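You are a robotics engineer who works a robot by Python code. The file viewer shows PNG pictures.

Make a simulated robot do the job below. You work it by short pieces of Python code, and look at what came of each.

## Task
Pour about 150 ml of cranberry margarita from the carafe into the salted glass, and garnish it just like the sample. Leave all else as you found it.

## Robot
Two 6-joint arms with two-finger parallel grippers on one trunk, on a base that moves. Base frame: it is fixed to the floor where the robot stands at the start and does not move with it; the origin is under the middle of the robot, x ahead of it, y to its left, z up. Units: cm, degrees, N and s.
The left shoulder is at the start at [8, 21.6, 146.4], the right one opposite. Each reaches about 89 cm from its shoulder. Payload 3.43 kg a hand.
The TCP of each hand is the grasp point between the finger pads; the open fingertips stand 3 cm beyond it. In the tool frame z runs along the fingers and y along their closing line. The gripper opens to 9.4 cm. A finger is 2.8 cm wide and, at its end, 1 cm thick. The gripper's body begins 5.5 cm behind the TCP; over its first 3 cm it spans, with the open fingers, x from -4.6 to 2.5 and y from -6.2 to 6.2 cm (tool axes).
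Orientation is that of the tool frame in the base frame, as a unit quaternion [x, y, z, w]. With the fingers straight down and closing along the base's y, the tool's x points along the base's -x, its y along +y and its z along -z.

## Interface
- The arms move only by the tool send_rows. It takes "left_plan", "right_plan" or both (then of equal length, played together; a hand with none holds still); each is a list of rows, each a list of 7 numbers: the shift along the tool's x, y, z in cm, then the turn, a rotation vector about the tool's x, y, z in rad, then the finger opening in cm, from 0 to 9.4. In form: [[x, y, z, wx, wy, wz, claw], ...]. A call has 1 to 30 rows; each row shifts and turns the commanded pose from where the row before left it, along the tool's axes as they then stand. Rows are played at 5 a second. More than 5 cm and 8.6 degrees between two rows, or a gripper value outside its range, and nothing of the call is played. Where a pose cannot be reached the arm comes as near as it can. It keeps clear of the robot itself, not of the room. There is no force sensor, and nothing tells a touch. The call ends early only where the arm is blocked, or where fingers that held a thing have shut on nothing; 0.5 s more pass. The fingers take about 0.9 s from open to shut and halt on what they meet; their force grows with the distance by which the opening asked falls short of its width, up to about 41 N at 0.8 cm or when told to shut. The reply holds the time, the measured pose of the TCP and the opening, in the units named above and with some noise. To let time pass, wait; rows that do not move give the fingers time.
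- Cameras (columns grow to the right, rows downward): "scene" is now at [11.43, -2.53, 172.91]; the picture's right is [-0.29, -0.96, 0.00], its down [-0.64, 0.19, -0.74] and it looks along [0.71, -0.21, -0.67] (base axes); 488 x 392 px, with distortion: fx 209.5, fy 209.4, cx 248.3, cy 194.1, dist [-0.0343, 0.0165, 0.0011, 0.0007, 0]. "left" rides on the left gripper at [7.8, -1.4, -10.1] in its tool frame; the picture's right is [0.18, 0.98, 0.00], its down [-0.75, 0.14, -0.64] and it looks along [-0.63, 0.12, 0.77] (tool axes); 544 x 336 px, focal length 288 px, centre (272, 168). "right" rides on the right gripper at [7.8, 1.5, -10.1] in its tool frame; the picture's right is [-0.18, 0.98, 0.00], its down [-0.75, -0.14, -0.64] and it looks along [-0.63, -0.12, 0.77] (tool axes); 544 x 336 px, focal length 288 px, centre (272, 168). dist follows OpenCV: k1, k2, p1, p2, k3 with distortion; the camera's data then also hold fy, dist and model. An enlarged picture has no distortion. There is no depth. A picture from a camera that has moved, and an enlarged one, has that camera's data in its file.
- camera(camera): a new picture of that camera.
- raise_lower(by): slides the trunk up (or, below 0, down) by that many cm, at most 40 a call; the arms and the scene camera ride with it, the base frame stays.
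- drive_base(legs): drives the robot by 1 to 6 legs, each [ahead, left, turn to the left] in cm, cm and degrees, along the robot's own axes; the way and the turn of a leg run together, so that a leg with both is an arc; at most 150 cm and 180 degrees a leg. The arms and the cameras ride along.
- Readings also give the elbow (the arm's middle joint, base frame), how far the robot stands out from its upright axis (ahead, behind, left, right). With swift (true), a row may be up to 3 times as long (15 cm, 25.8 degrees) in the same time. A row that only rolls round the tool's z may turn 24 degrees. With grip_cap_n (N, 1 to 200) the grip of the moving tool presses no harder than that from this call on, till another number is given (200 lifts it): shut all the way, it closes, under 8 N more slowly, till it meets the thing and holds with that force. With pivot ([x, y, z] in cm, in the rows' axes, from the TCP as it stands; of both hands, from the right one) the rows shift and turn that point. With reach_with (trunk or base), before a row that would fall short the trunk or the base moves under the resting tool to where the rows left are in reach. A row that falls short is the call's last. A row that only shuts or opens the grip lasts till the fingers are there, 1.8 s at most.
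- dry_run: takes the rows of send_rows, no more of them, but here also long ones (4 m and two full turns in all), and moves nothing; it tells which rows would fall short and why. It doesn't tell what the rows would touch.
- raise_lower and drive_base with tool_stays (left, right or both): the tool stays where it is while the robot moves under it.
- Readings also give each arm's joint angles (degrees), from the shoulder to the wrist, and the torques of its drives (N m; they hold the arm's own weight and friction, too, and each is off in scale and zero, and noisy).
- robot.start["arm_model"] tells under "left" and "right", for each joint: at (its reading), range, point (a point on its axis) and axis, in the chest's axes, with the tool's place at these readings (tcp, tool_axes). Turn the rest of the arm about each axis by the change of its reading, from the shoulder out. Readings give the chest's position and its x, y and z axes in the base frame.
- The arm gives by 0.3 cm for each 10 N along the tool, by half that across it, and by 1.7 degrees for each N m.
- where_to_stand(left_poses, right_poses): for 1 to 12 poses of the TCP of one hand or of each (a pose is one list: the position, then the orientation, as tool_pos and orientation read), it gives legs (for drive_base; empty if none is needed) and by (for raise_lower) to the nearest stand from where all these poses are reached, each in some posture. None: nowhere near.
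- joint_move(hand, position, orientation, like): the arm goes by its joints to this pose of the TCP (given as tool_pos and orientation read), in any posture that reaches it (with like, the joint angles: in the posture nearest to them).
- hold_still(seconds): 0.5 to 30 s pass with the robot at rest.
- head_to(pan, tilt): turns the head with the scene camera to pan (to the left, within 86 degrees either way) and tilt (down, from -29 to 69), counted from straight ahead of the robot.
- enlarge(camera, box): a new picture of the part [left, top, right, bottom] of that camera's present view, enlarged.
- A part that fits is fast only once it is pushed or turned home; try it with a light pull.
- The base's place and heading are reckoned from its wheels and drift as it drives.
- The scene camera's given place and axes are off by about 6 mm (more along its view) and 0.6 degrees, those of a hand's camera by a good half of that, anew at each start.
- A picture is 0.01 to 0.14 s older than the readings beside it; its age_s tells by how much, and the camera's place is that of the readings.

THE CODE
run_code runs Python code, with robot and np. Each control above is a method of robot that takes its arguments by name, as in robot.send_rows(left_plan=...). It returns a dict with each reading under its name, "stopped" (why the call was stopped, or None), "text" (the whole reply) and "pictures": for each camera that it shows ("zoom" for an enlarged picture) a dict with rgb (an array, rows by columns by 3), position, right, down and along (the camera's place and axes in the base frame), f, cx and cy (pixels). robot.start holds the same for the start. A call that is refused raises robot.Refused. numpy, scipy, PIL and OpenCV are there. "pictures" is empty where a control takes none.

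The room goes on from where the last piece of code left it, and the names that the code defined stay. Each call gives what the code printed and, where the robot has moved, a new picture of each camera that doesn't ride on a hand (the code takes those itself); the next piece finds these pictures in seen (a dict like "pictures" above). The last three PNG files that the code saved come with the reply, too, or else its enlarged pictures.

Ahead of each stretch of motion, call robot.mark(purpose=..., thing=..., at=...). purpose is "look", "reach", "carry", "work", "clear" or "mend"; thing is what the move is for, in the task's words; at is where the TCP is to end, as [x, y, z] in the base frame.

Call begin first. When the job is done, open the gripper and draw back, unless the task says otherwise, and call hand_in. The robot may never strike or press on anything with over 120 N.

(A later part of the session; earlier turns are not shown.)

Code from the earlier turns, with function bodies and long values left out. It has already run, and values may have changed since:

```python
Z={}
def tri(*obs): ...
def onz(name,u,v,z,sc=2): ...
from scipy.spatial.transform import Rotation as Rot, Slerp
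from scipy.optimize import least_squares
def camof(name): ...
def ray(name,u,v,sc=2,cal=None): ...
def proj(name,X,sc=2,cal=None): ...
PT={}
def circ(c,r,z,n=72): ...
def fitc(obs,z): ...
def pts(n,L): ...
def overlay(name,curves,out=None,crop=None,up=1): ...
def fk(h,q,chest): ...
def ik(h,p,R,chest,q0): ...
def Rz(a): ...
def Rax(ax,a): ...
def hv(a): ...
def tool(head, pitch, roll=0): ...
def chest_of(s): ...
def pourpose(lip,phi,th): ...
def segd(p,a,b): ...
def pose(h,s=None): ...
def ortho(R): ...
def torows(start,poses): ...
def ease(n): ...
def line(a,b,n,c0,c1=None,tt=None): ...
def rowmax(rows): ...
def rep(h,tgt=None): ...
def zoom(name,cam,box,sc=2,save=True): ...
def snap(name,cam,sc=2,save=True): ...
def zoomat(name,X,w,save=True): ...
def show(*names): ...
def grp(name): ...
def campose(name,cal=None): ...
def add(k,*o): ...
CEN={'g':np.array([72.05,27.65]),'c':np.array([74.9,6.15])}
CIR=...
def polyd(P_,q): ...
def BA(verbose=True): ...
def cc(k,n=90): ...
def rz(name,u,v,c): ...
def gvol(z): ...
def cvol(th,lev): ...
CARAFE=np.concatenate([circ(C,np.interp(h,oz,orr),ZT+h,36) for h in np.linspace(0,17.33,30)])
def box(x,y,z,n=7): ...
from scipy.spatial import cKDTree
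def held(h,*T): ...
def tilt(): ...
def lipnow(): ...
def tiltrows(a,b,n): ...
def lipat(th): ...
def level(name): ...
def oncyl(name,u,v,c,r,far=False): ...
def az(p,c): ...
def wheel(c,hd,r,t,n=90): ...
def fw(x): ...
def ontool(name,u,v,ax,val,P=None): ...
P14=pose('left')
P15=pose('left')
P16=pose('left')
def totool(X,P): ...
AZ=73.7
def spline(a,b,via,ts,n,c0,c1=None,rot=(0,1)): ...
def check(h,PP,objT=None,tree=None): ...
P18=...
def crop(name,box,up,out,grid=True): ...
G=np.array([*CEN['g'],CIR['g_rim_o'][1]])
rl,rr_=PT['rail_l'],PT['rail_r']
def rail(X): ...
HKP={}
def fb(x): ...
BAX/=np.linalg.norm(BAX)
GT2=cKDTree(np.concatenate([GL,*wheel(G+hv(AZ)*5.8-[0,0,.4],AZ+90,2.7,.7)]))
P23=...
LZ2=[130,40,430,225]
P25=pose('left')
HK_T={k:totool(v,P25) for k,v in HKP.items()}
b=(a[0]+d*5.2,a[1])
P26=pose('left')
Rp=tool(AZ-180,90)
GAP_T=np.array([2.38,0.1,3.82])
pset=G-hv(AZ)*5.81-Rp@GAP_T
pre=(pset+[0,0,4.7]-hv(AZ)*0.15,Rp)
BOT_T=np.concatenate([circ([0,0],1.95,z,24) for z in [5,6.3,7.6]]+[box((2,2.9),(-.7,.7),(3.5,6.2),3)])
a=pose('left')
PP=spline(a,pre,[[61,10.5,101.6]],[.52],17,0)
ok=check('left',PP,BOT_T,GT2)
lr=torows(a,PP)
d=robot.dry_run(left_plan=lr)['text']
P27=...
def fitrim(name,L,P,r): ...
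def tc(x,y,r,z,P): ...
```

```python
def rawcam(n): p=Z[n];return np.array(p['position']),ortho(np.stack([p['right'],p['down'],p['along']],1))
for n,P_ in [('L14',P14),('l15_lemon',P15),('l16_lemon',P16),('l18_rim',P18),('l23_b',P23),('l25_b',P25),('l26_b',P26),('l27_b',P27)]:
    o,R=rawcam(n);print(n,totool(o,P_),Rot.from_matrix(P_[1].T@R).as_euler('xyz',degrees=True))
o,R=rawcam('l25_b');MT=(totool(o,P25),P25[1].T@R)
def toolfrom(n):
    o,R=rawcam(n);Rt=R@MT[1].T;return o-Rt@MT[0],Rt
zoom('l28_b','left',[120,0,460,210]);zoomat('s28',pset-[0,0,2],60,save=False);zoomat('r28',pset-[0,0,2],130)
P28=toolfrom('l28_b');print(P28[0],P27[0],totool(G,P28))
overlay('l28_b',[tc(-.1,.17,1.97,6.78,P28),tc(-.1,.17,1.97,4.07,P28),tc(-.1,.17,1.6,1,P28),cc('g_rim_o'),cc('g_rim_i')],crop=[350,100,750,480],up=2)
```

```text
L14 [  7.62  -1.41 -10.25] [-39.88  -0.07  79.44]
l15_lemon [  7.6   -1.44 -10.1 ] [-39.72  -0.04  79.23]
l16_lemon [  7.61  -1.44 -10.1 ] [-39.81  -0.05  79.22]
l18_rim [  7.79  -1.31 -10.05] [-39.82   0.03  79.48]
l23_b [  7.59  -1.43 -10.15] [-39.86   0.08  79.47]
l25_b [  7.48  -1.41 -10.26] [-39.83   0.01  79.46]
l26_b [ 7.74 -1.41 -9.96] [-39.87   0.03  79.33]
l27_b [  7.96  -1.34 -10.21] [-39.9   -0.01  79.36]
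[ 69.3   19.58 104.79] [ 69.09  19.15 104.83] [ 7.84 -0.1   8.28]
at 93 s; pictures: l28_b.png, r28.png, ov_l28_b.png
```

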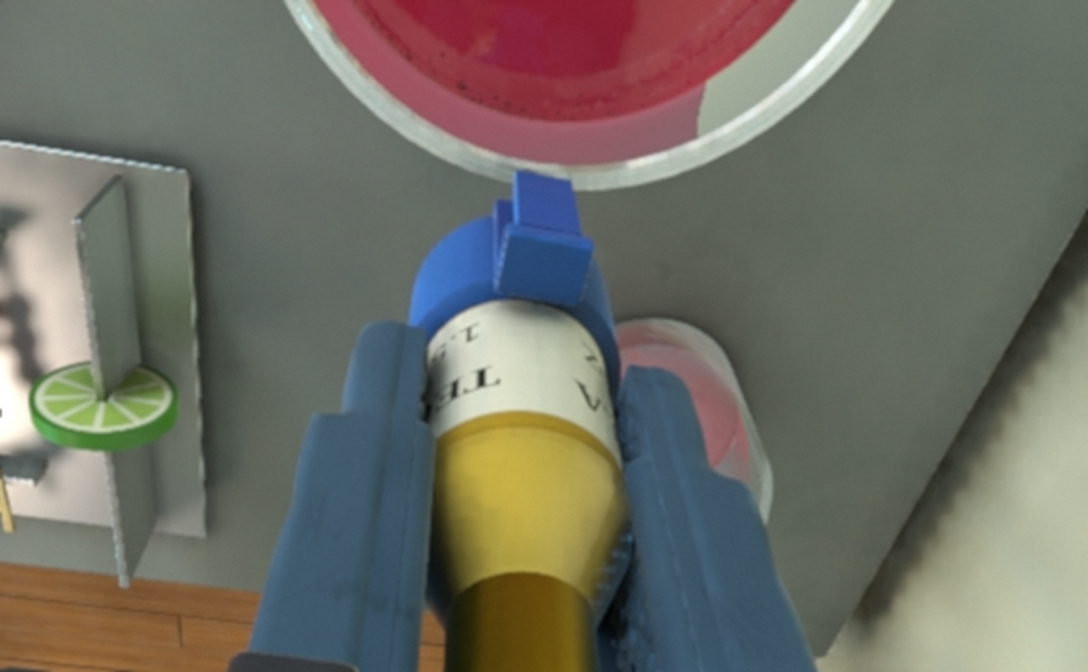

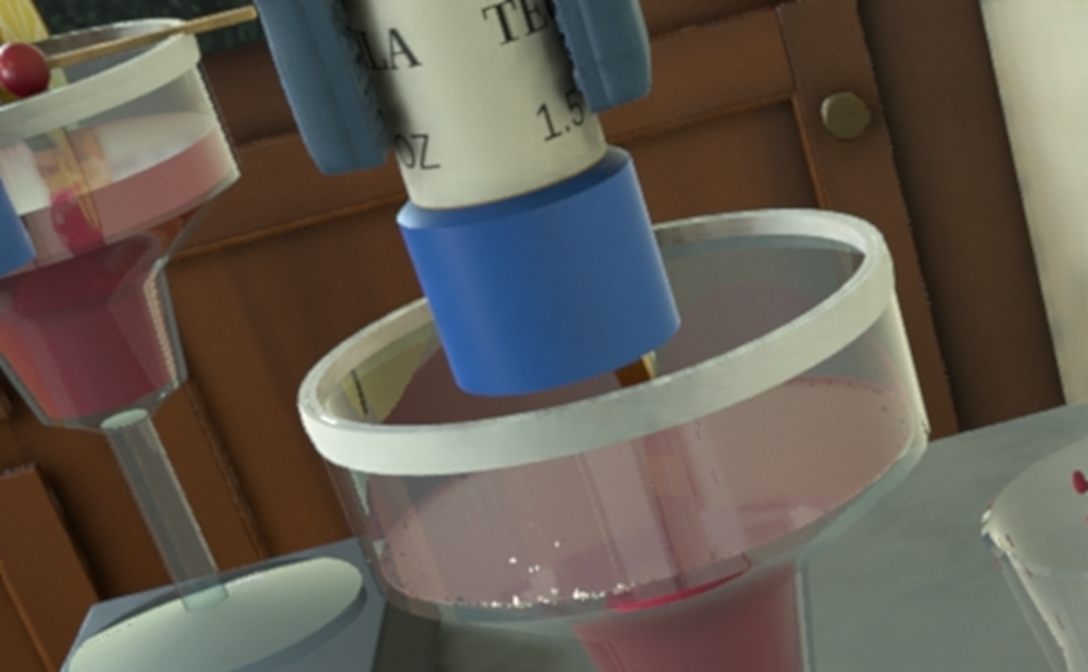

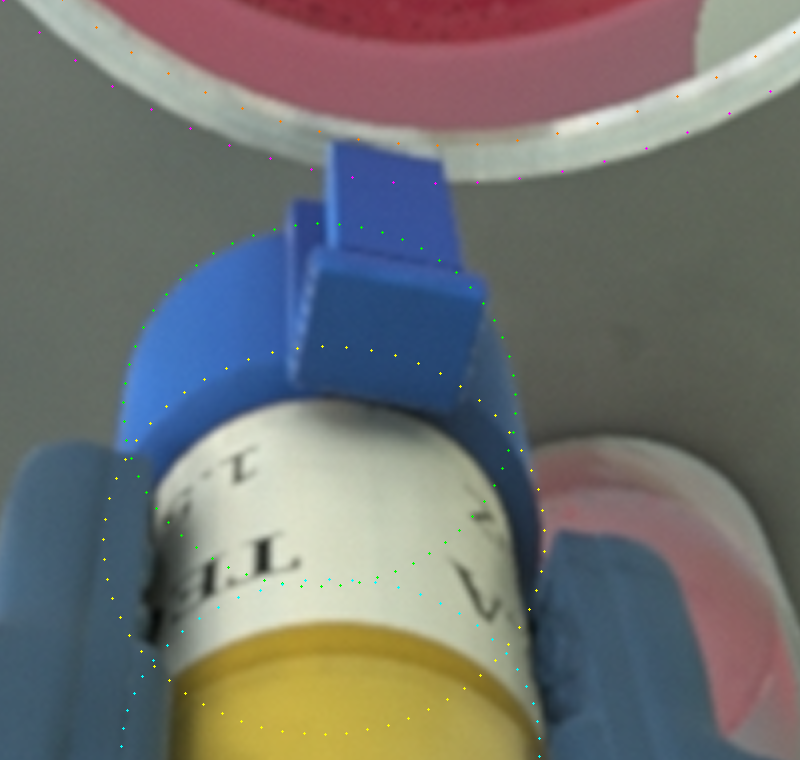

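```python
print('rim outer',fitrim('l28_b',[(285,2),(400,133),(480,174),(600,190),(700,169),(800,109),(892,2)],P28,6.05))
print('plate corner',[ontool('l28_b',495,200,2,z,P28) for z in [6.4,6.8]],'tongue',[ontool('l28_b',516,171,2,z,P28) for z in [6.14,6.5]])
print('lemon: rail',totool(onz('l16_lemon',335,366,rl[2]),toolfrom('l16_lemon')))
print('lemon 18',fitrim('l18_rim',[(208,375),(893,390),(545,111),(350,597)],toolfrom('l18_rim'),6.05))
print('lemon 19',fitrim('l19_rim',[(186,455),(933,465),(520,181),(300,645)],toolfrom('l19_rim'),6.05))
print('lemon 20',fitrim('l20_rim',[(161,505),(946,515),(510,229),(222,655)],toolfrom('l20_rim'),6.05))
print('lemon 22',fitrim('l22_rim',[(148,530),(570,246),(400,268),(190,655)],toolfrom('l22_rim'),6.05))
print('sample cup',rz('r14_sample',447,560,PT['scap'][:2]),rz('r14_sample',612,513,PT['scap'][:2]),CIR['s_rim_o'],PT['scap'],CEN['s'])
```

```text
rim outer (array([7.83, 0.07, 6.02]), array([7.87, 0.07]), np.float64(8.280836866831251))
plate corner [array([ 2.13, -0.55,  6.4 ]), array([ 1.98, -0.52,  6.8 ])] tongue [array([ 2.79, -0.3 ,  6.14]), array([ 2.67, -0.27,  6.5 ])]
lemon: rail [-0.14 -1.25  3.4 ]
lemon 18 (array([ 28836.05, -21812.46,  36160.35]), array([-6.28,  0.01]), np.float64(7.873239606946098))
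lemon 19 (array([ 56892.67, -33560.49,  66057.56]), array([-6.18,  0.25]), np.float64(5.71115497329957))
lemon 20 (array([ 73743.35, -35860.79,  82004.26]), array([-6.24,  0.15]), np.float64(4.380975782024352))
lemon 22 (array([ 20747.67, -36613.11,  42081.86]), array([-1.73, -7.63]), np.float64(3.8304152941887377))
sample cup (np.float64(1.94), np.float64(96.91)) (np.float64(1.93), np.float64(96.8)) [  6.06 100.04] [ 60.14  48.39 107.76] [62.45 56.25]
at 93 s; pictures: none, as the robot has not moved
```

```python
robot.mark(purpose='carry',thing='mini tequila bottle with its clip',at=list(P27[0]-[0,0,4.5]))
st=robot.send_rows(left_plan=[[-.1,0,.3,0,0,0,0],[-.08,0,.45,0,0,0,0],[-.04,0,.4,0,0,0,0],[0,0,.25,0,0,0,0]]);rep('left')
HB=[215,15,375,114]
zoom('l29_b','left',HB);P29=toolfrom('l29_b');print(totool(G,P29));zoomat('r29',pset-[0,0,2],130,save=False);overlay('r29',[cc('g_rim_o')])
```

```text
t=94.5 left [ 68.93  19.1  103.4 ] w=3.14 q=[-2.8, 32.4, 0.0, 75.3, -0.1, -108.0, -103.6] tq=[-0.28, 13.97, -0.01, 10.18, 0.01, 0.1, 0.15] stop=None chest=[7.18, -0.03, 146.32]
[ 8.07 -0.09  6.83]
at 95 s; pictures: scene, l29_b.png, ov_r29.png
```

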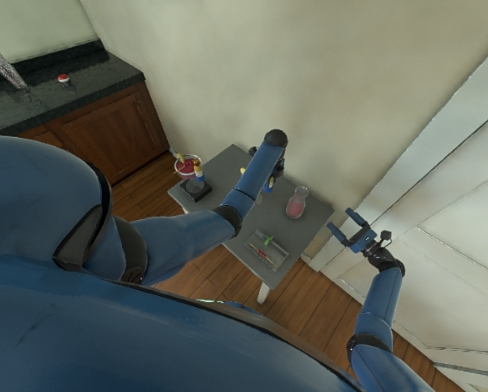

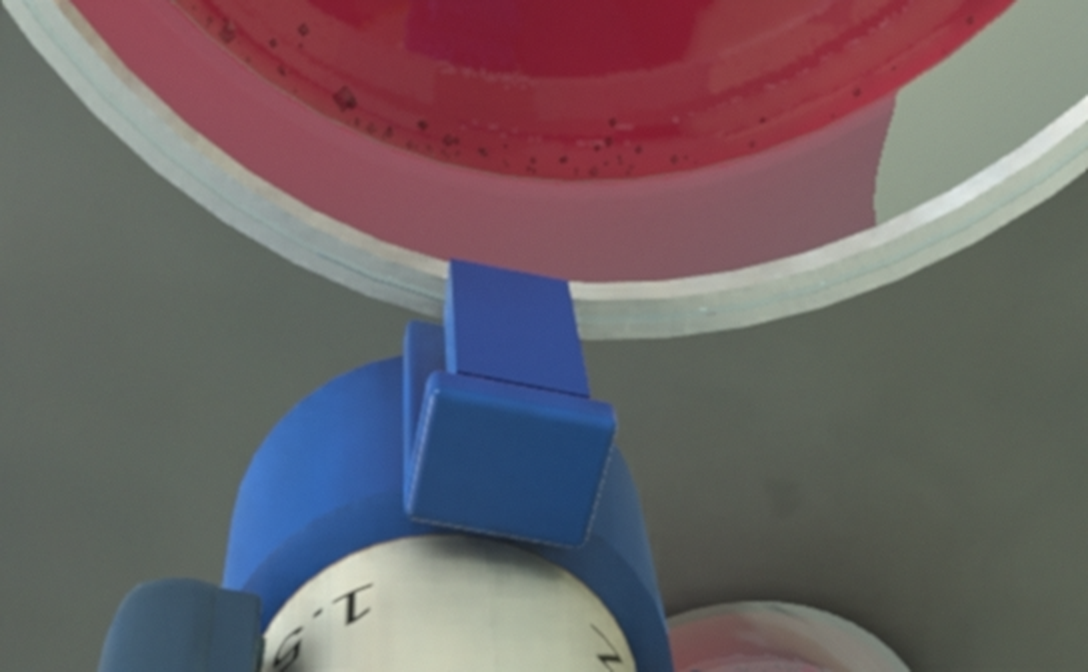

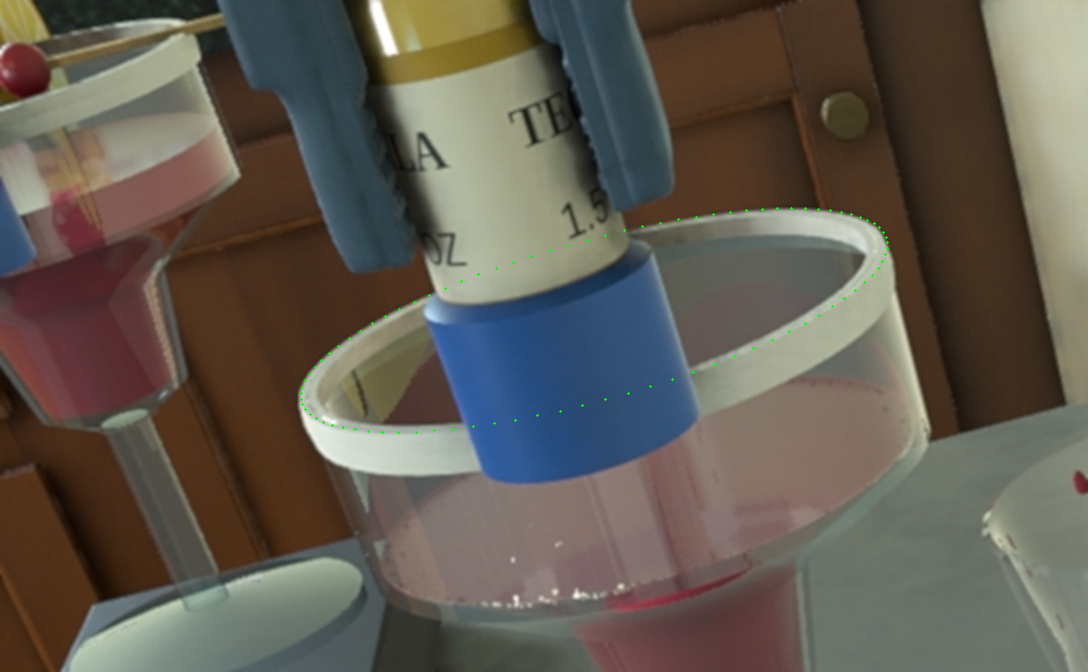

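```python
st=robot.send_rows(left_plan=[[.02,0,.25,0,0,0,0],[0,0,.35,0,0,0,0],[0,0,.35,0,0,0,0],[0,0,.3,0,0,0,0]]);rep('left')
zoom('l30_b','left',HB);P30=toolfrom('l30_b');print(totool(G,P30));zoomat('r30',pset-[0,0,2],130,save=False);overlay('r30',[cc('g_rim_o')])
```

```text
t=95.6 left [ 69.16  19.01 102.13] w=3.14 q=[-2.8, 32.2, 0.0, 73.6, -0.1, -106.0, -103.6] tq=[-0.03, 13.37, 0.08, 10.59, 0.01, 0.14, 0.15] stop=None chest=[7.19, -0.04, 146.32]
[ 8.07 -0.13  5.6 ]
at 96 s; pictures: scene, l30_b.png, ov_r30.png
```

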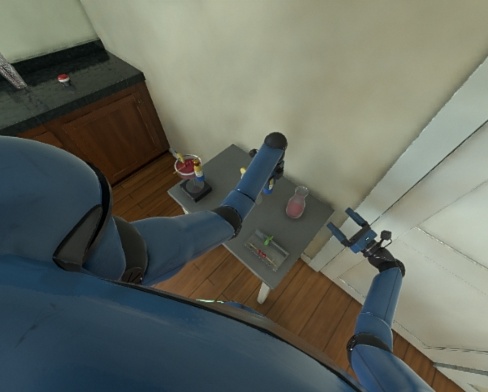

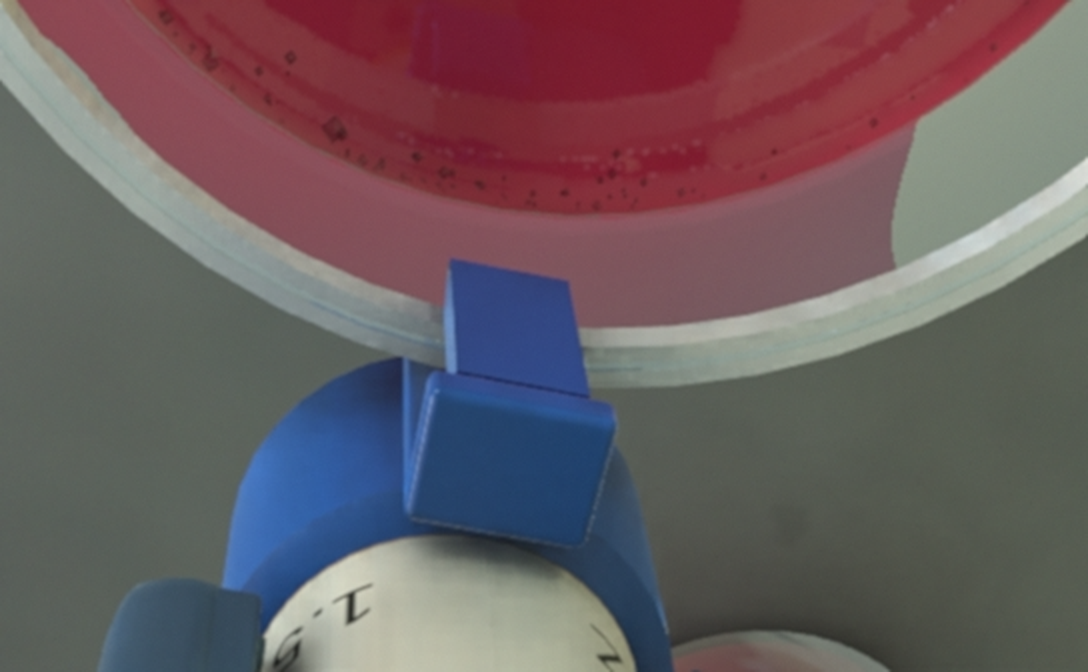

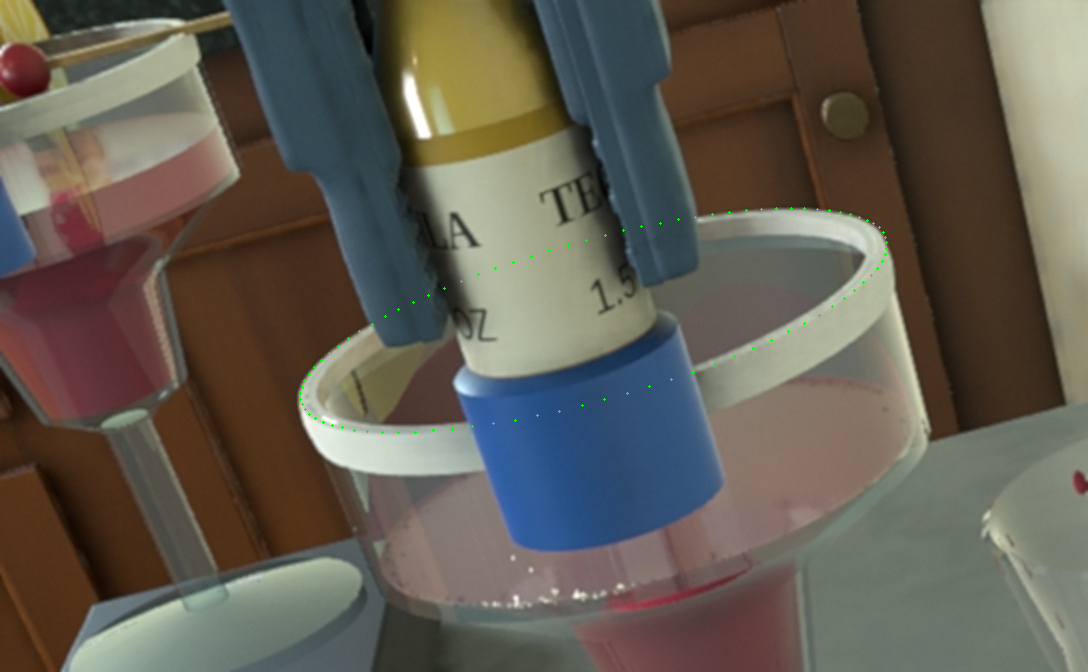

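```python
st=robot.send_rows(left_plan=[[0,0,.3,0,0,0,0],[0,0,.4,0,0,0,0],[0,0,.4,0,0,0,0],[0,0,.3,0,0,0,0],[0,0,.2,0,0,0,0],[0,0,.13,0,0,0,0]]);rep('left')
zoom('l31_b','left',HB);P31=toolfrom('l31_b');print(totool(G,P31));zoomat('r31',pset-[0,0,2],130,save=False);overlay('r31',[cc('g_rim_o')])
```

```text
t=97.1 left [ 69.06  19.17 100.44] w=3.14 q=[-2.7, 31.7, 0.0, 71.0, 0.0, -103.1, -103.7] tq=[0.05, 14.1, 0.01, 10.4, -0.44, 0.16, 0.17] stop=None chest=[7.18, -0.05, 146.32]
[ 8.04 -0.05  3.69]
at 97 s; pictures: scene, l31_b.png, ov_r31.png
```

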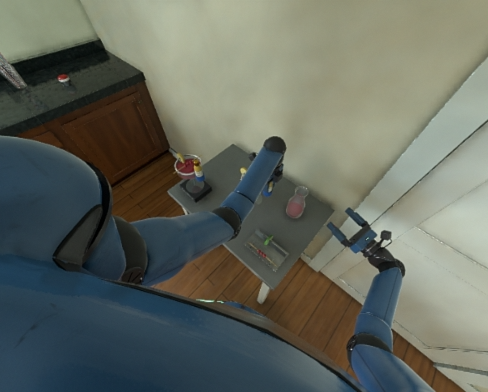

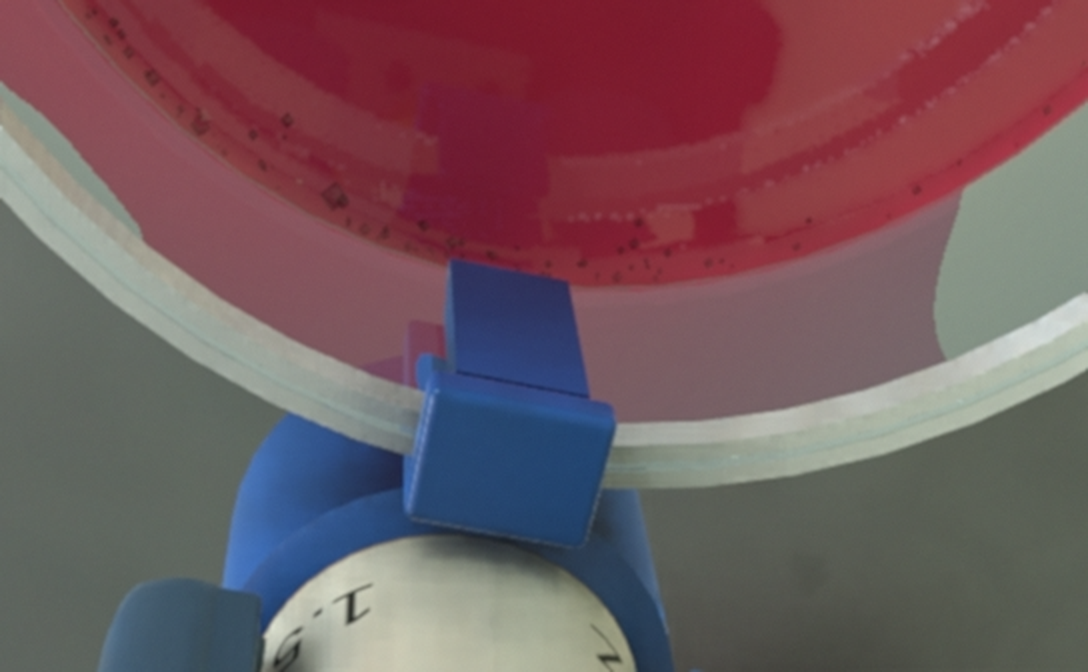

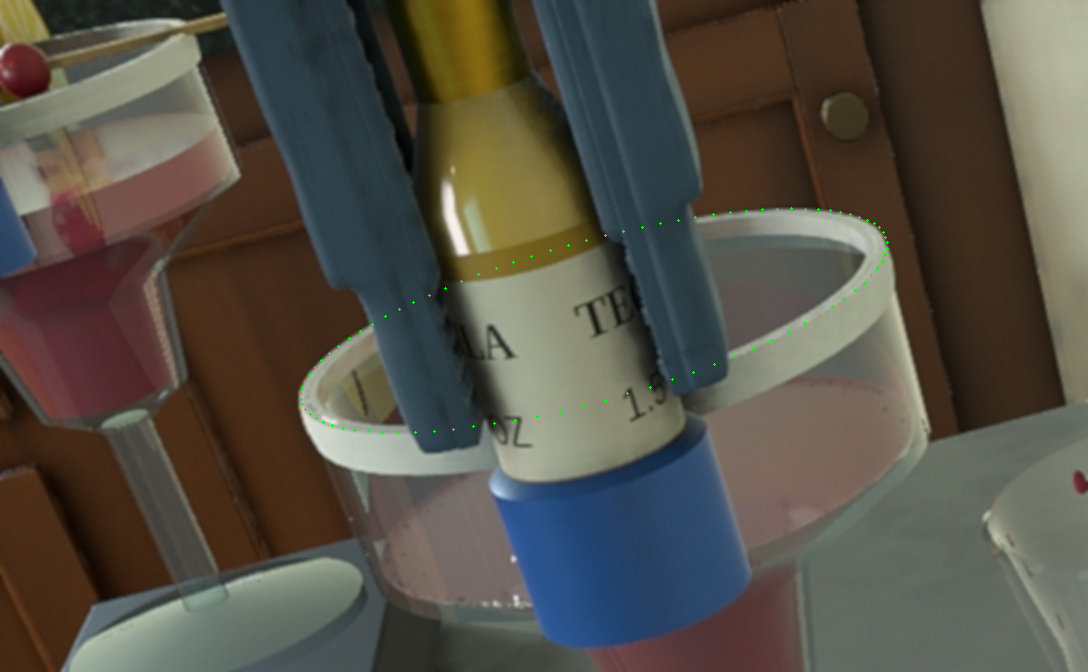

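```python
robot.mark(purpose='clear',thing='mini tequila bottle with its clip',at=list(pose('left')[0]+[0,0,8.5]))
st=robot.send_rows(left_plan=[[0,0,0,0,0,0,5.4]]);rep('left')
zoom('l32_b','left',[120,0,460,210]);zoomat('r32',pset-[0,0,2],130,save=False);overlay('r32',[cc('g_rim_o')])
B1=tri(('s15_lemon',490,625),('s13_tray',386,479),('l18_lime',237,468),('s_tray',431,633));B2=tri(('s15_lemon',521,653),('s13_tray',417,505),('l18_lime',250,522),('s_tray',478,630));B3=tri(('s15_lemon',553,680),('s13_tray',449,531),('l18_lime',263,573),('s_tray',526,628))
print(B1,B2,B3,PT['sk_l'],PT['sk_r'],PT['tray_nl']);print([rail(b[0]) for b in (B1,B2,B3)],'lime',rail(onz('l25_b',987,214,rl[2])))
print('finger profile',[ontool('r22',u,v,0,-1.3,toolfrom('l22_rim')) for u,v in [(440,371),(392,238),(370,232),(330,120),(295,5),(483,366)]])
```

```text
t=97.9 left [ 69.01  19.24 100.39] w=5.35 q=[-2.7, 31.5, 0.0, 71.3, -0.1, -103.0, -103.7] tq=[-0.33, 13.14, 0.06, 10.35, -0.09, 0.1, 0.13] stop=None chest=[7.22, -0.08, 146.4]
(array([47.03, 11.94, 82.37]), array([0.03, 0.01, 0.01, 0.03])) (array([46.66, 10.53, 82.38]), array([0.02, 0.02, 0.02, 0.02])) (array([46.3 ,  9.12, 82.37]), array([0.04, 0.01, 0.01, 0.03])) [48.63 18.24 82.27] [44.75  2.78 82.26] [47.61 19.84 80.43]
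[array([-6.05,  9.65, -2.55]), array([-6.06,  8.19, -2.54]), array([-6.05,  6.74, -2.55])] lime [ 0.13  9.28 -0.01]
finger profile [array([-1.3 , -2.4 ,  2.92]), array([-1.3 , -2.43,  0.19]), array([-1.3 , -2.82, -0.02]), array([-1.3 , -2.83, -2.17]), array([-1.3 , -2.72, -4.25]), array([-1.3 , -1.49,  3.04])]
at 98 s; pictures: scene, l32_b.png, ov_r32.png
```

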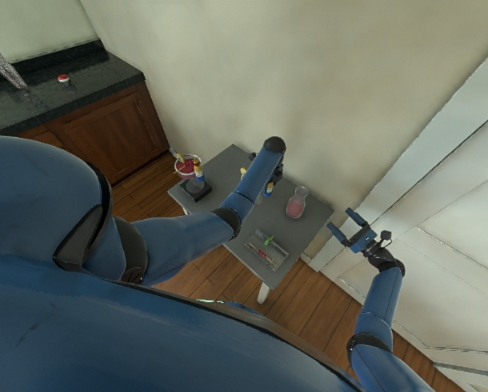

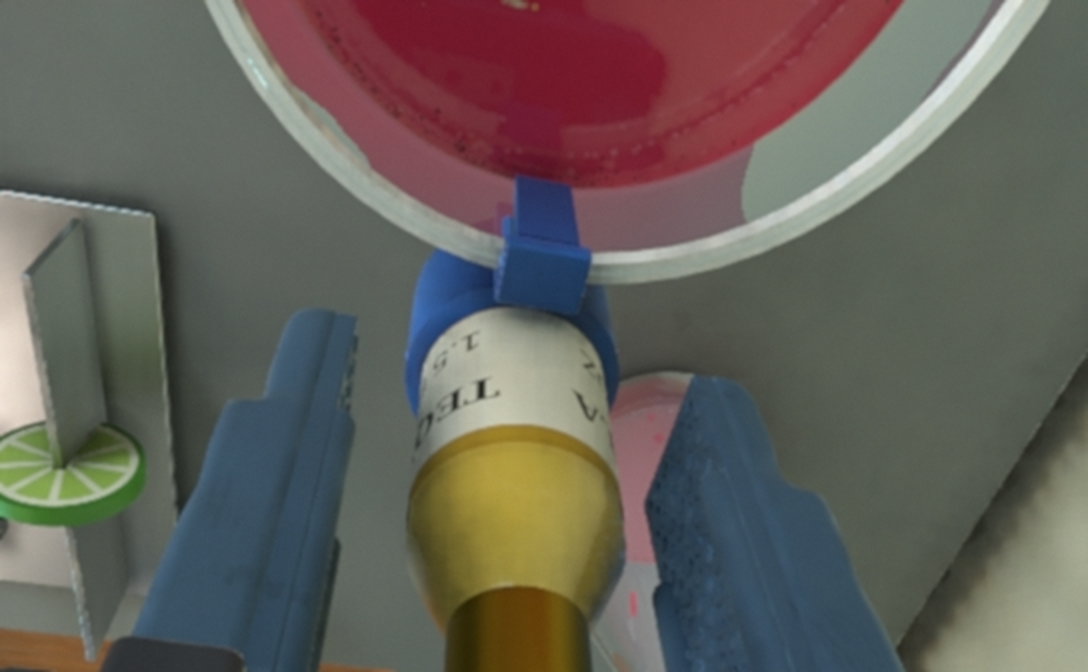

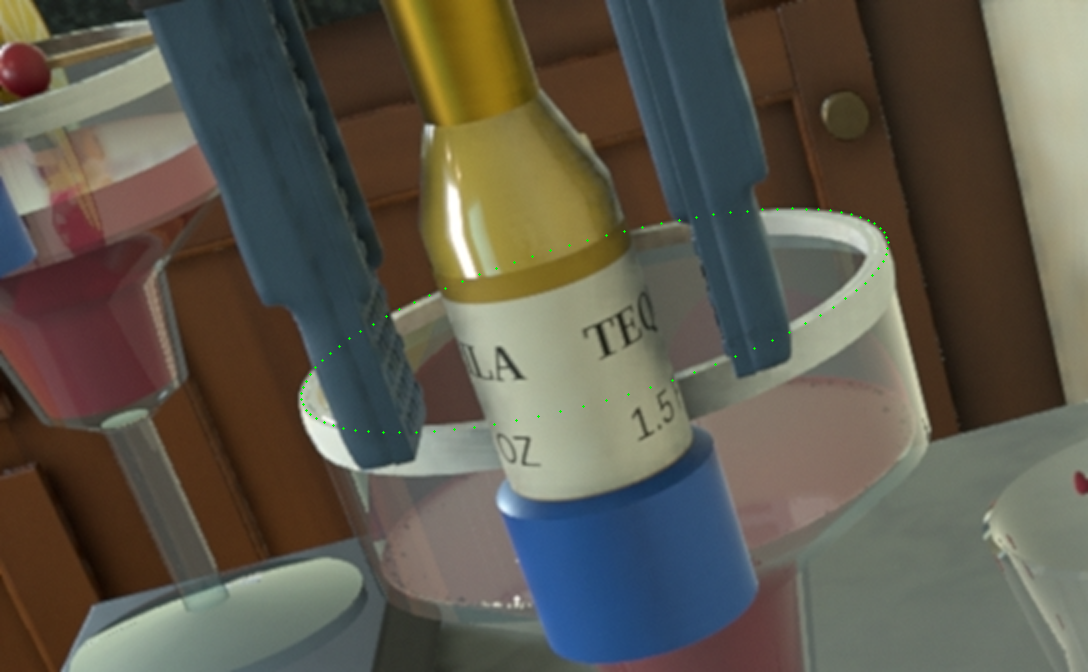

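```python
SKH=np.degrees(np.arctan2(*(PT['sk_l']-PT['sk_r'])[1::-1]));print(SKH)
Rs=tool(SKH-180,90);ps=(B1[0]+B2[0])/2+[0,0,2.1]-Rs@np.array([0,.13,0]);pre=(ps+[0,0,7],Rs)
robot.mark(purpose='reach',thing='cranberry skewer',at=list(ps))
a=pose('left');ex=-a[1][:,0];n=17
PP=spline(a,pre,[a[0]+ex*2.2+[0,0,.9],a[0]+ex*5+[-.6,.2,1.6],[56,11.2,98]],[.1,.22,.62],n,5.4)
PP=[(p,R,float(np.interp(t,[0,.35,.9,1],[5.4,5.4,2.6,2.6]))) for (p,R,c),t in zip(PP,ease(n))]
BC=G-hv(AZ)*8.35
BOT=np.concatenate([circ(BC,r,G[2]+z,24) for r,z in [(1.97,-3),(1.97,-.5),(1.62,1),(1.62,2),(1.62,3.4),(1.3,4.4),(1.1,5.4),(1.15,6.5),(1.2,7.7)]])
GT3=cKDTree(np.concatenate([GT2.data,BOT,CARAFE]))
def handpts(w): return np.concatenate([box((-4.6,2.5),(-6.2,6.2),(-12,-5.5),9),box((-1.4,1.4),(w/2,w/2+1.4),(-5.5,0),5),box((-1.4,1.4),(-w/2-1.4,-w/2),(-5.5,0),5),box((-1.4,1.4),(w/2,w/2+1),(0,3),4),box((-1.4,1.4),(-w/2-1,-w/2),(0,3),4),box((6,10.5),(-3.5,1),(-13,-8))])
ok=check('left',PP,handpts(5.4),GT3);lr=torows(a,PP);d=robot.dry_run(left_plan=lr)['text'];print(rowmax(lr),d)
if ok and 'every row' in d:
    st=robot.send_rows(left_plan=lr);rep('left',pre)
    snap('L33','left');zoomat('s33',G-[0,0,2],80);zoom('l33_s','left',[130,0,430,185])
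```

```text
75.92230981895203
J6 [-103. -104. -105. -106. -108. -109. -110. -110. -110. -109. -108. -106.
 -105. -103. -102. -101. -100.] err 0.0 clear [ 1.1  1.1  1.2  1.8  2.6  3.7  5.   5.6  6.7  8.3  9.7 10.9 12.1 13.3
 14.1 14.7 15.2]
(np.float64(2.7), np.float64(0.17)) every row is in reach
t=101.9 left [46.55 11.07 91.45] w=2.63 q=[-18.7, -3.8, 0.0, 104.1, -0.1, -100.5, -85.8] tq=[0.4, 5.71, 0.06, 9.9, 0.06, 0.09, 0.08] stop=None chest=[7.21, -0.1, 146.4] err=[-0.17 -0.2  -0.03] [ 0.09  0.07 -0.3 ]
at 102 s; pictures: scene, L33.png, s33.png, l33_s.png
```

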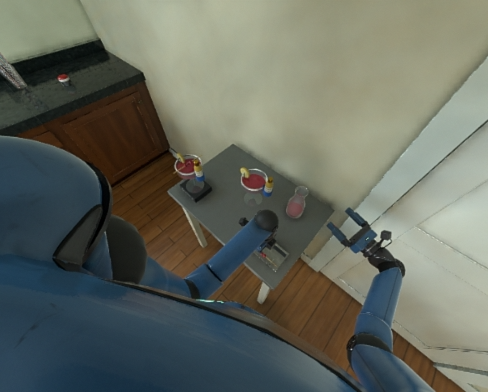

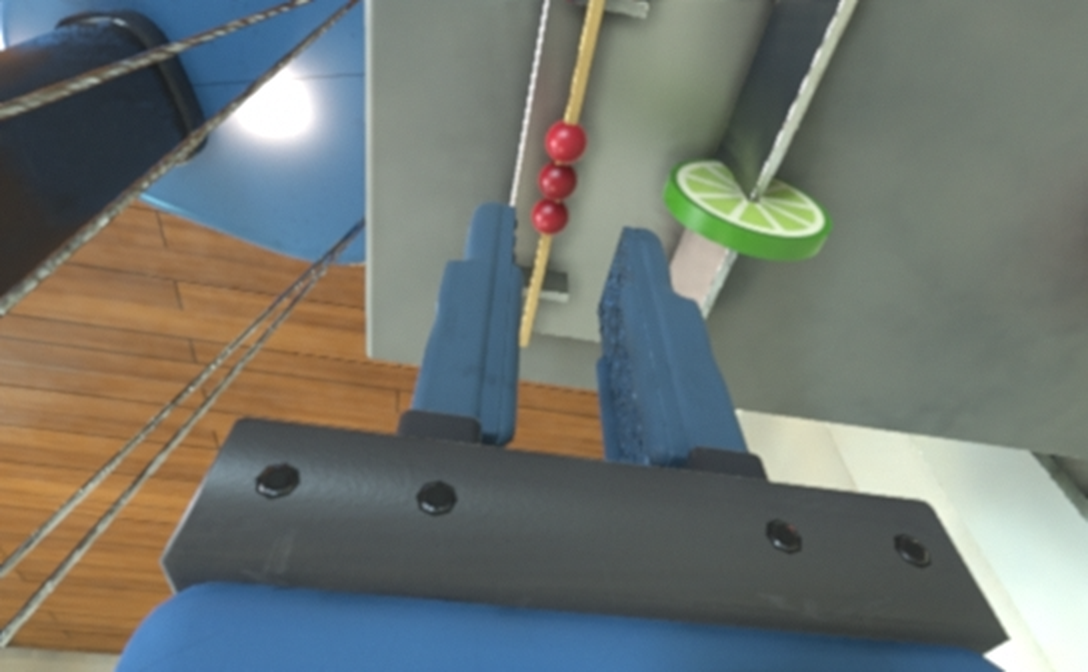

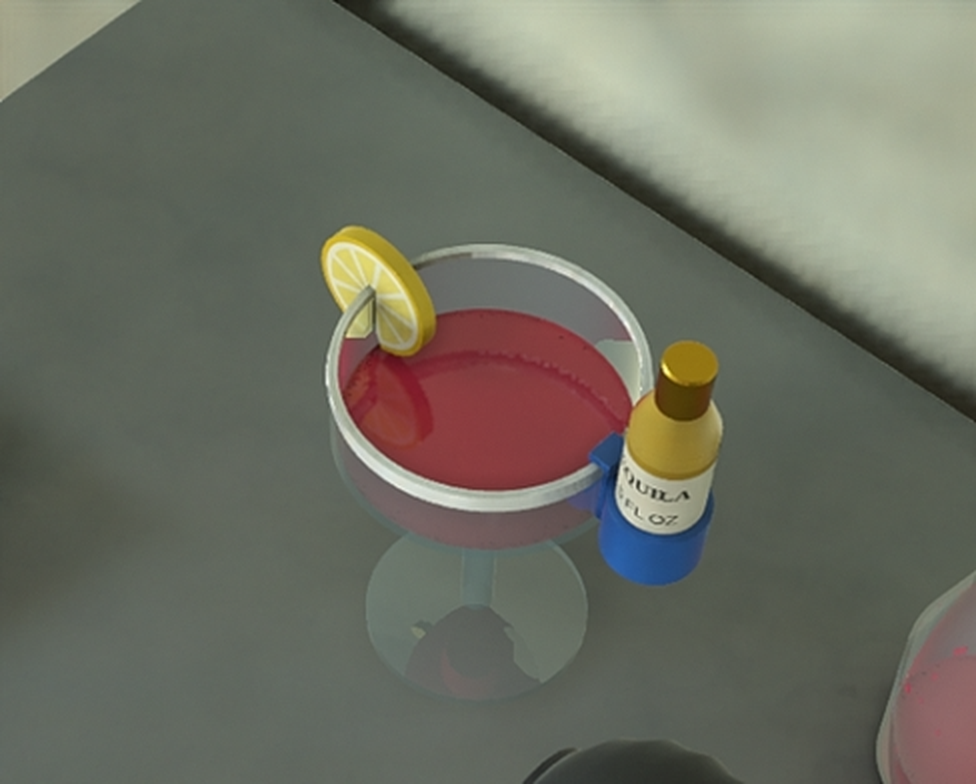

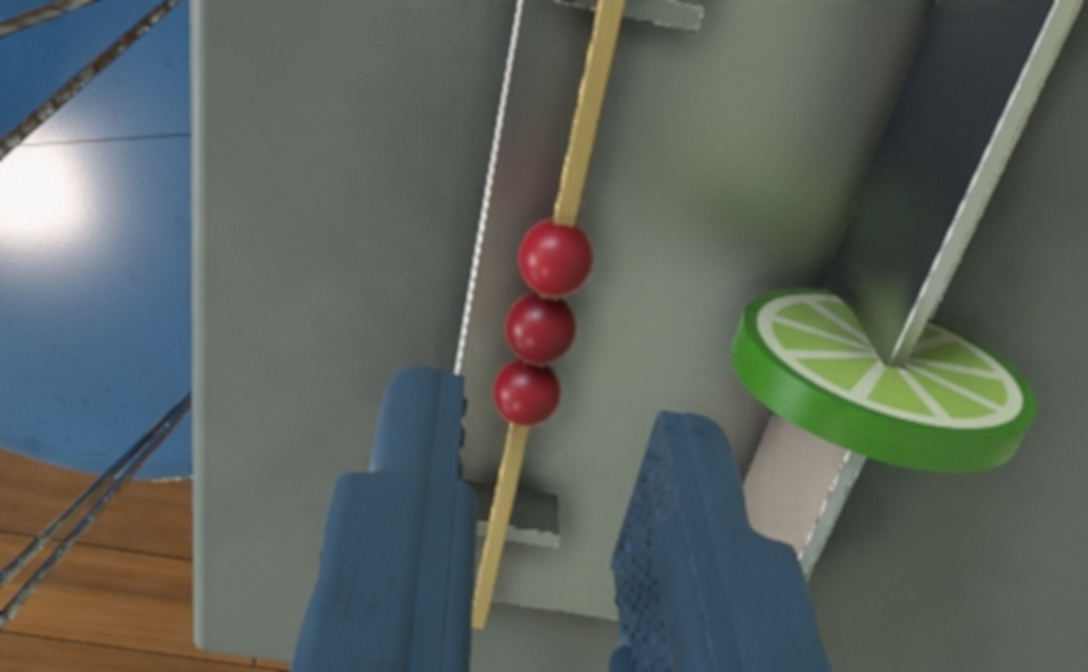

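```python
P33=toolfrom('l33_s');zb=82.37
bt=np.array([totool(onz('l33_s',u,v,zb),P33) for u,v in [(556,258),(540,328),(526,393),(610,3),(478,628)]]);tp=np.array([ontool('l33_s',u,v,2,3.0,P33) for u,v in [(464,377),(660,411),(612,565)]]);print(bt,tp)
fc=np.array([(tp[1,0]+tp[2,0])/2,(tp[0,1]+tp[1,1])/2,2.15]);sh=bt[:2].mean(0)-fc;print(fc,sh)
assert abs(sh[:2]).max()<.6
robot.mark(purpose='reach',thing='cranberry skewer',at=list(P33[0]+P33[1]@sh))
tt=ease(9);PP=[(P33[0]+P33[1]@(sh*[min(1,2*t),min(1,2*t),t]),P33[1],2.6) for t in tt]
st=robot.send_rows(left_plan=torows(P33,PP));rep('left')
SZ=[130,0,430,185];zoom('l34_s','left',SZ);P34=toolfrom('l34_s');print(totool(B2[0],P34));zoomat('s34',B2[0],60)
```

```text
[[ 0.68  0.34  9.11]
 [-0.77  0.32  9.11]
 [-2.24  0.32  9.11]
 [ 5.01  0.32  9.11]
 [-8.84  0.38  9.11]] [[ 1.1  -1.24  3.  ]
 [ 1.09  1.63  3.  ]
 [-1.78  1.63  3.  ]]
[-0.34  0.19  2.15] [0.3  0.14 6.96]
t=104.1 left [46.9  11.35 84.47] w=2.63 q=[-18.0, -3.1, 0.0, 90.7, -0.1, -87.8, -86.5] tq=[0.33, 5.39, 0.03, 10.53, 0.0, 0.1, 0.1] stop=None chest=[7.21, -0.1, 146.4]
[-1.12 -0.08  1.99]
at 104 s; pictures: scene, l34_s.png, s34.png
```

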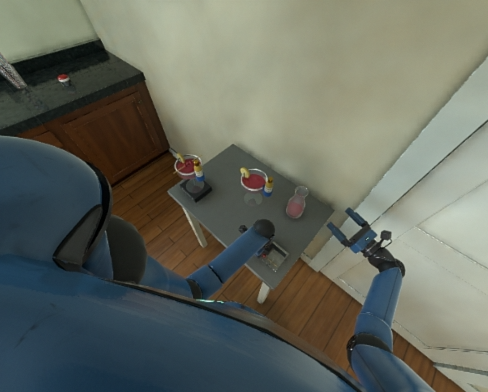

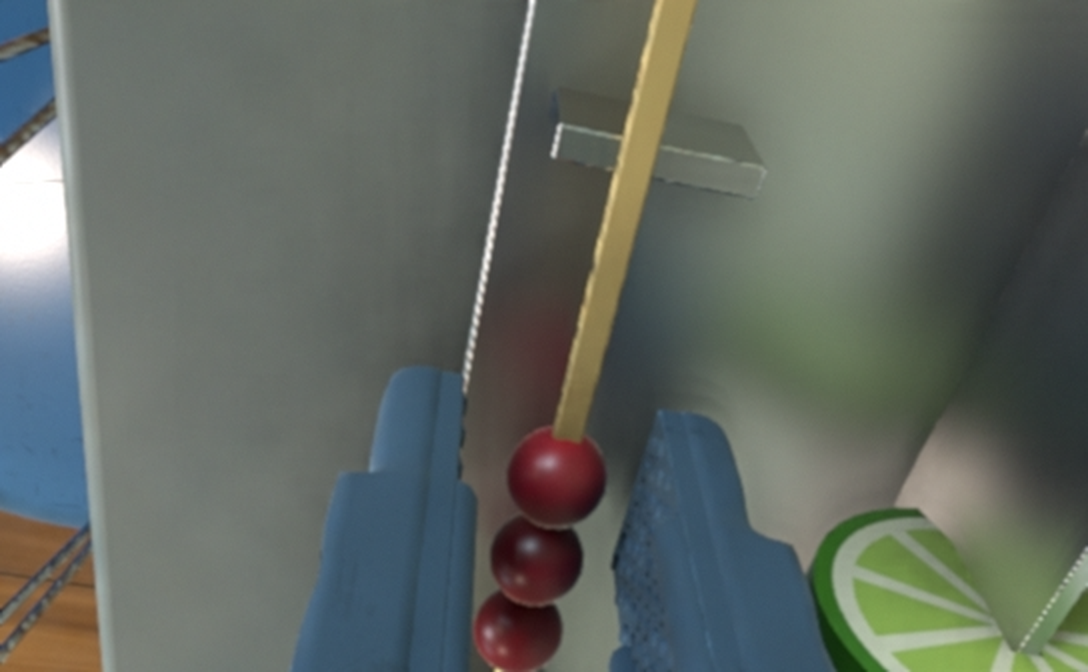

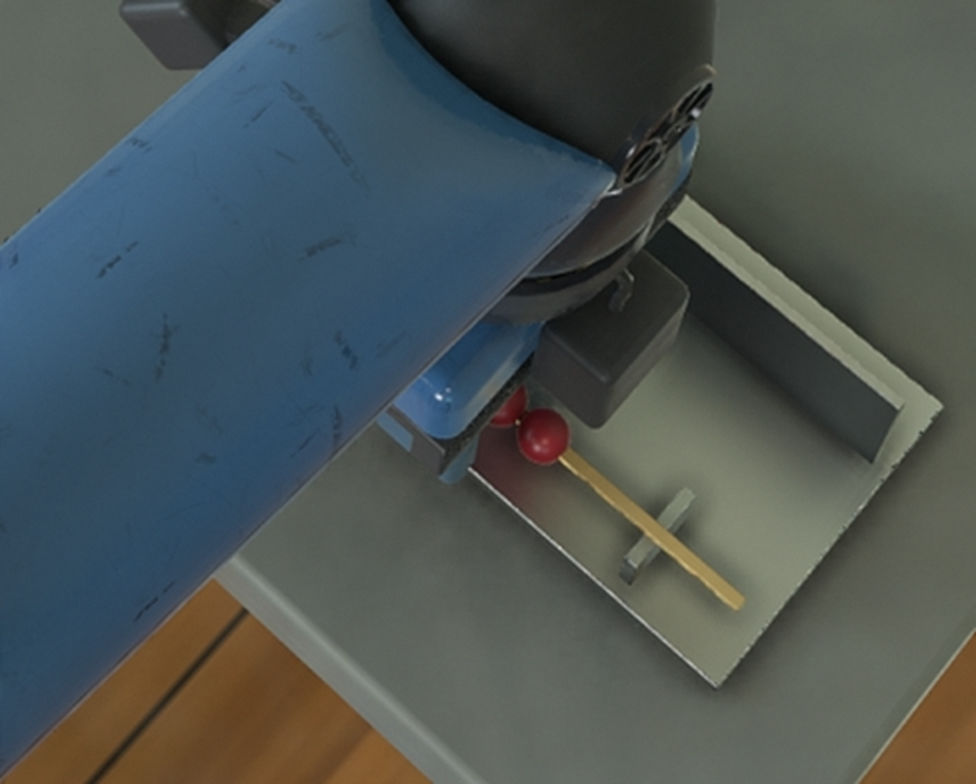

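```python
st=robot.send_rows(left_plan=[[0,0,0,0,0,0,0]],grip_cap_n=6);rep('left')
zoom('l35_s','left',SZ);P35=toolfrom('l35_s')
if 1.0<st['left_gripper_width']<1.7:
    robot.mark(purpose='carry',thing='cranberry skewer',at=list(G+[0,0,2.2]))
    a=pose('left');b=(a[0]+[0,0,6.5],a[1]);st=robot.send_rows(left_plan=torows(a,line(a,b,7,0)));rep('left',b)
    zoom('l36_s','left',SZ);P36=toolfrom('l36_s');zoomat('s36',B2[0]+[0,0,5],70)
```

```text
t=105.9 left [46.8  11.33 84.57] w=1.39 q=[-18.0, -3.1, 0.0, 91.0, -0.1, -88.0, -86.4] tq=[-0.15, 5.4, 0.11, 9.8, 0.02, 0.11, 0.12] stop=None chest=[7.21, -0.1, 146.4]
t=107.8 left [46.71 11.24 91.06] w=1.4 q=[-18.2, -3.8, 0.0, 103.5, -0.1, -99.9, -86.2] tq=[0.15, 5.81, 0.12, 10.59, 0.04, 0.05, 0.13] stop=None chest=[7.2, -0.1, 146.4] err=[-0.09 -0.09 -0.01] [0. 0. 0.]
at 108 s; pictures: scene, l35_s.png, l36_s.png, s36.png
```

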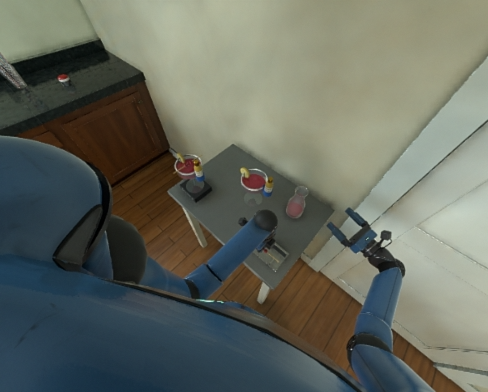

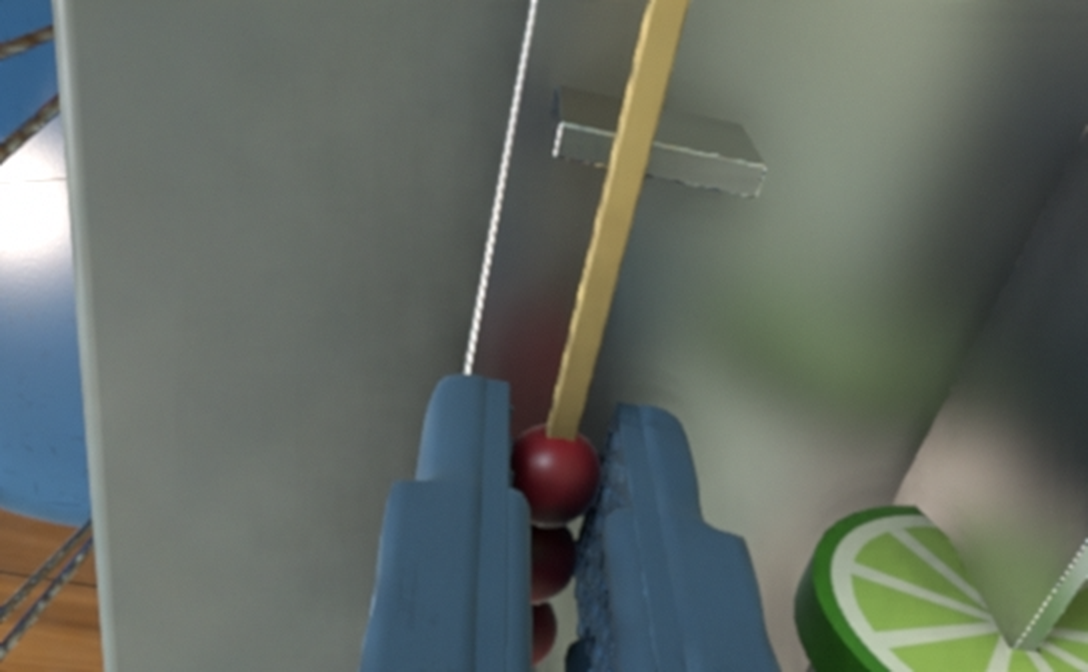

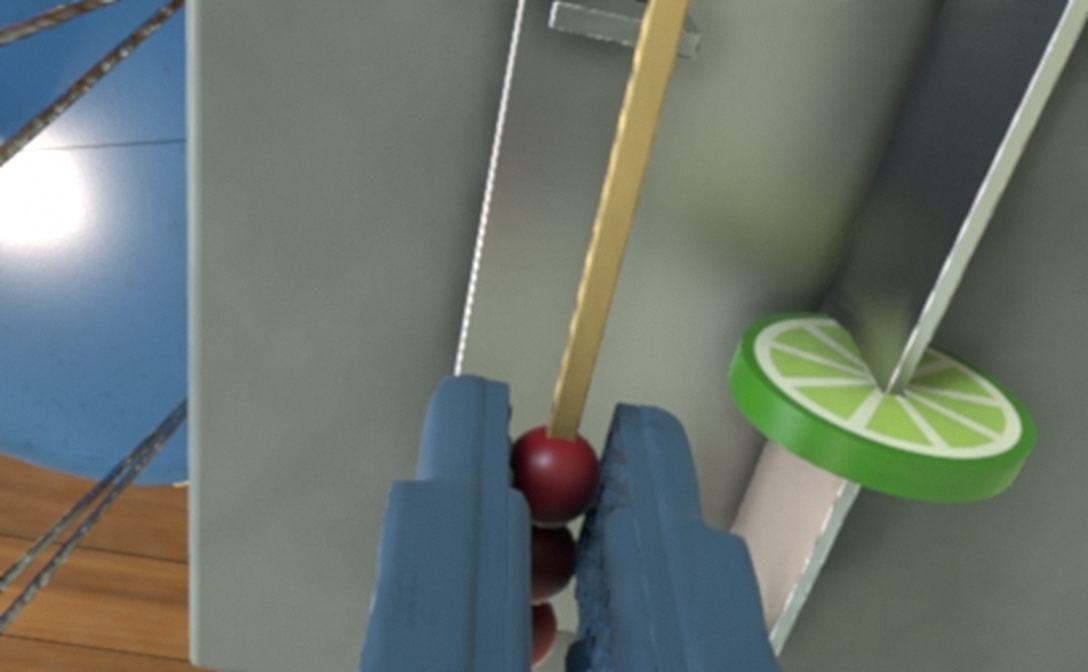

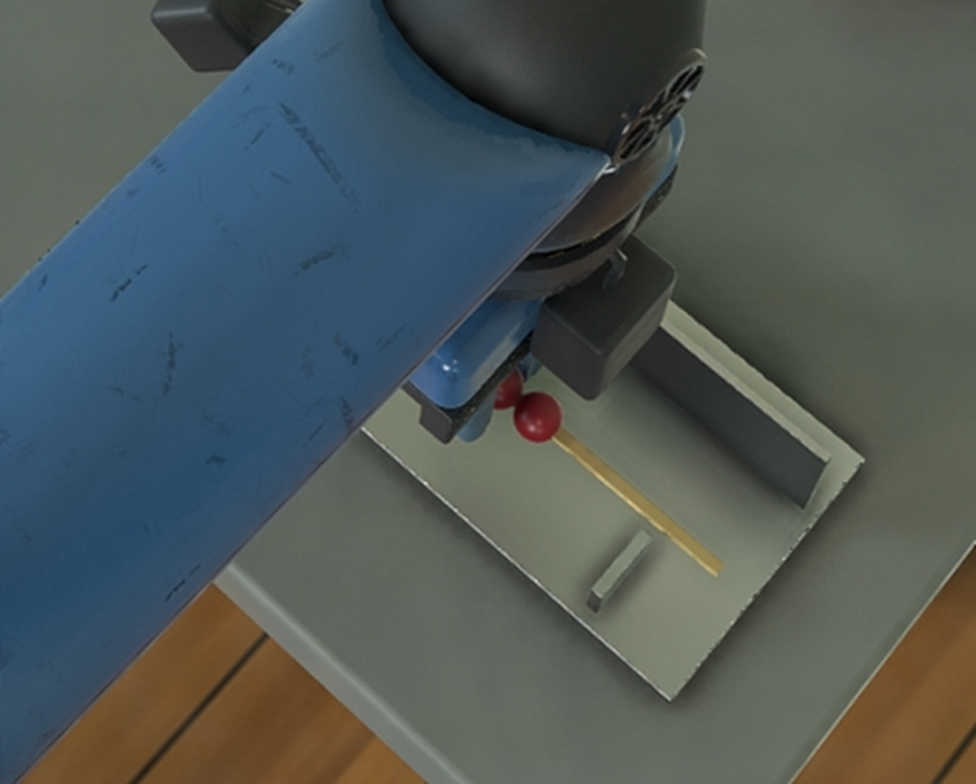

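```python
SK_C=np.array([-.8,0.05,2.15]);SK_T=np.array([SK_C+[x,0,0] for x in np.linspace(-8,8,33)])
Rp=tool(AZ-90,90);pset=G+[0,0,.18]-Rp@SK_C;pre=(pset+[0,0,2],Rp)
a=pose('left');PP=spline(a,pre,[[54.5,21.5,97.3],[62.5,27.8,101.4]],[.4,.73],21,0,rot=(0,.8))
ok=check('left',PP,np.concatenate([SK_T,handpts(1.5)]),GT3);lr=torows(a,PP);d=robot.dry_run(left_plan=lr)['text'];print(rowmax(lr),d)
if ok and 'every row' in d:
    robot.mark(purpose='carry',thing='cranberry skewer',at=list(pset))
    st=robot.send_rows(left_plan=lr);rep('left',pre)
    zoom('l37_s','left',[100,0,460,222]);zoomat('r37',G+[0,0,1],170);zoomat('s37',G,70)
```

```text
J6 [-100. -101. -102. -103. -104. -105. -107. -108. -109. -110. -111. -112.
 -112. -111. -110. -109. -107. -105. -104. -102. -101.] err 0.0 clear [14.6 13.8 12.9 12.1 11.4 10.2  8.5  6.9  5.7  5.6  3.7  1.9  1.8  2.3
  2.1  2.1  2.   2.   2.1  1.9  1.8]
(np.float64(2.3), np.float64(6.94)) every row is in reach
t=109.3 left [50.92 17.34 94.44] w=0.0 q=[-6.9, 0.9, 0.0, 104.5, 0.1, -105.3, -73.1] tq=[-0.55, 6.53, 0.0, 9.96, -0.01, 0.14, 0.14] stop=stopped in row 6 (left hand): the held thing left the tool; the commanded pose is now the measured one chest=[7.25, -0.06, 146.4] err=[-19.65  -9.96  -6.38] [  0.     0.   -63.56]
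at 109 s; pictures: scene, l37_s.png, r37.png, s37.png
```

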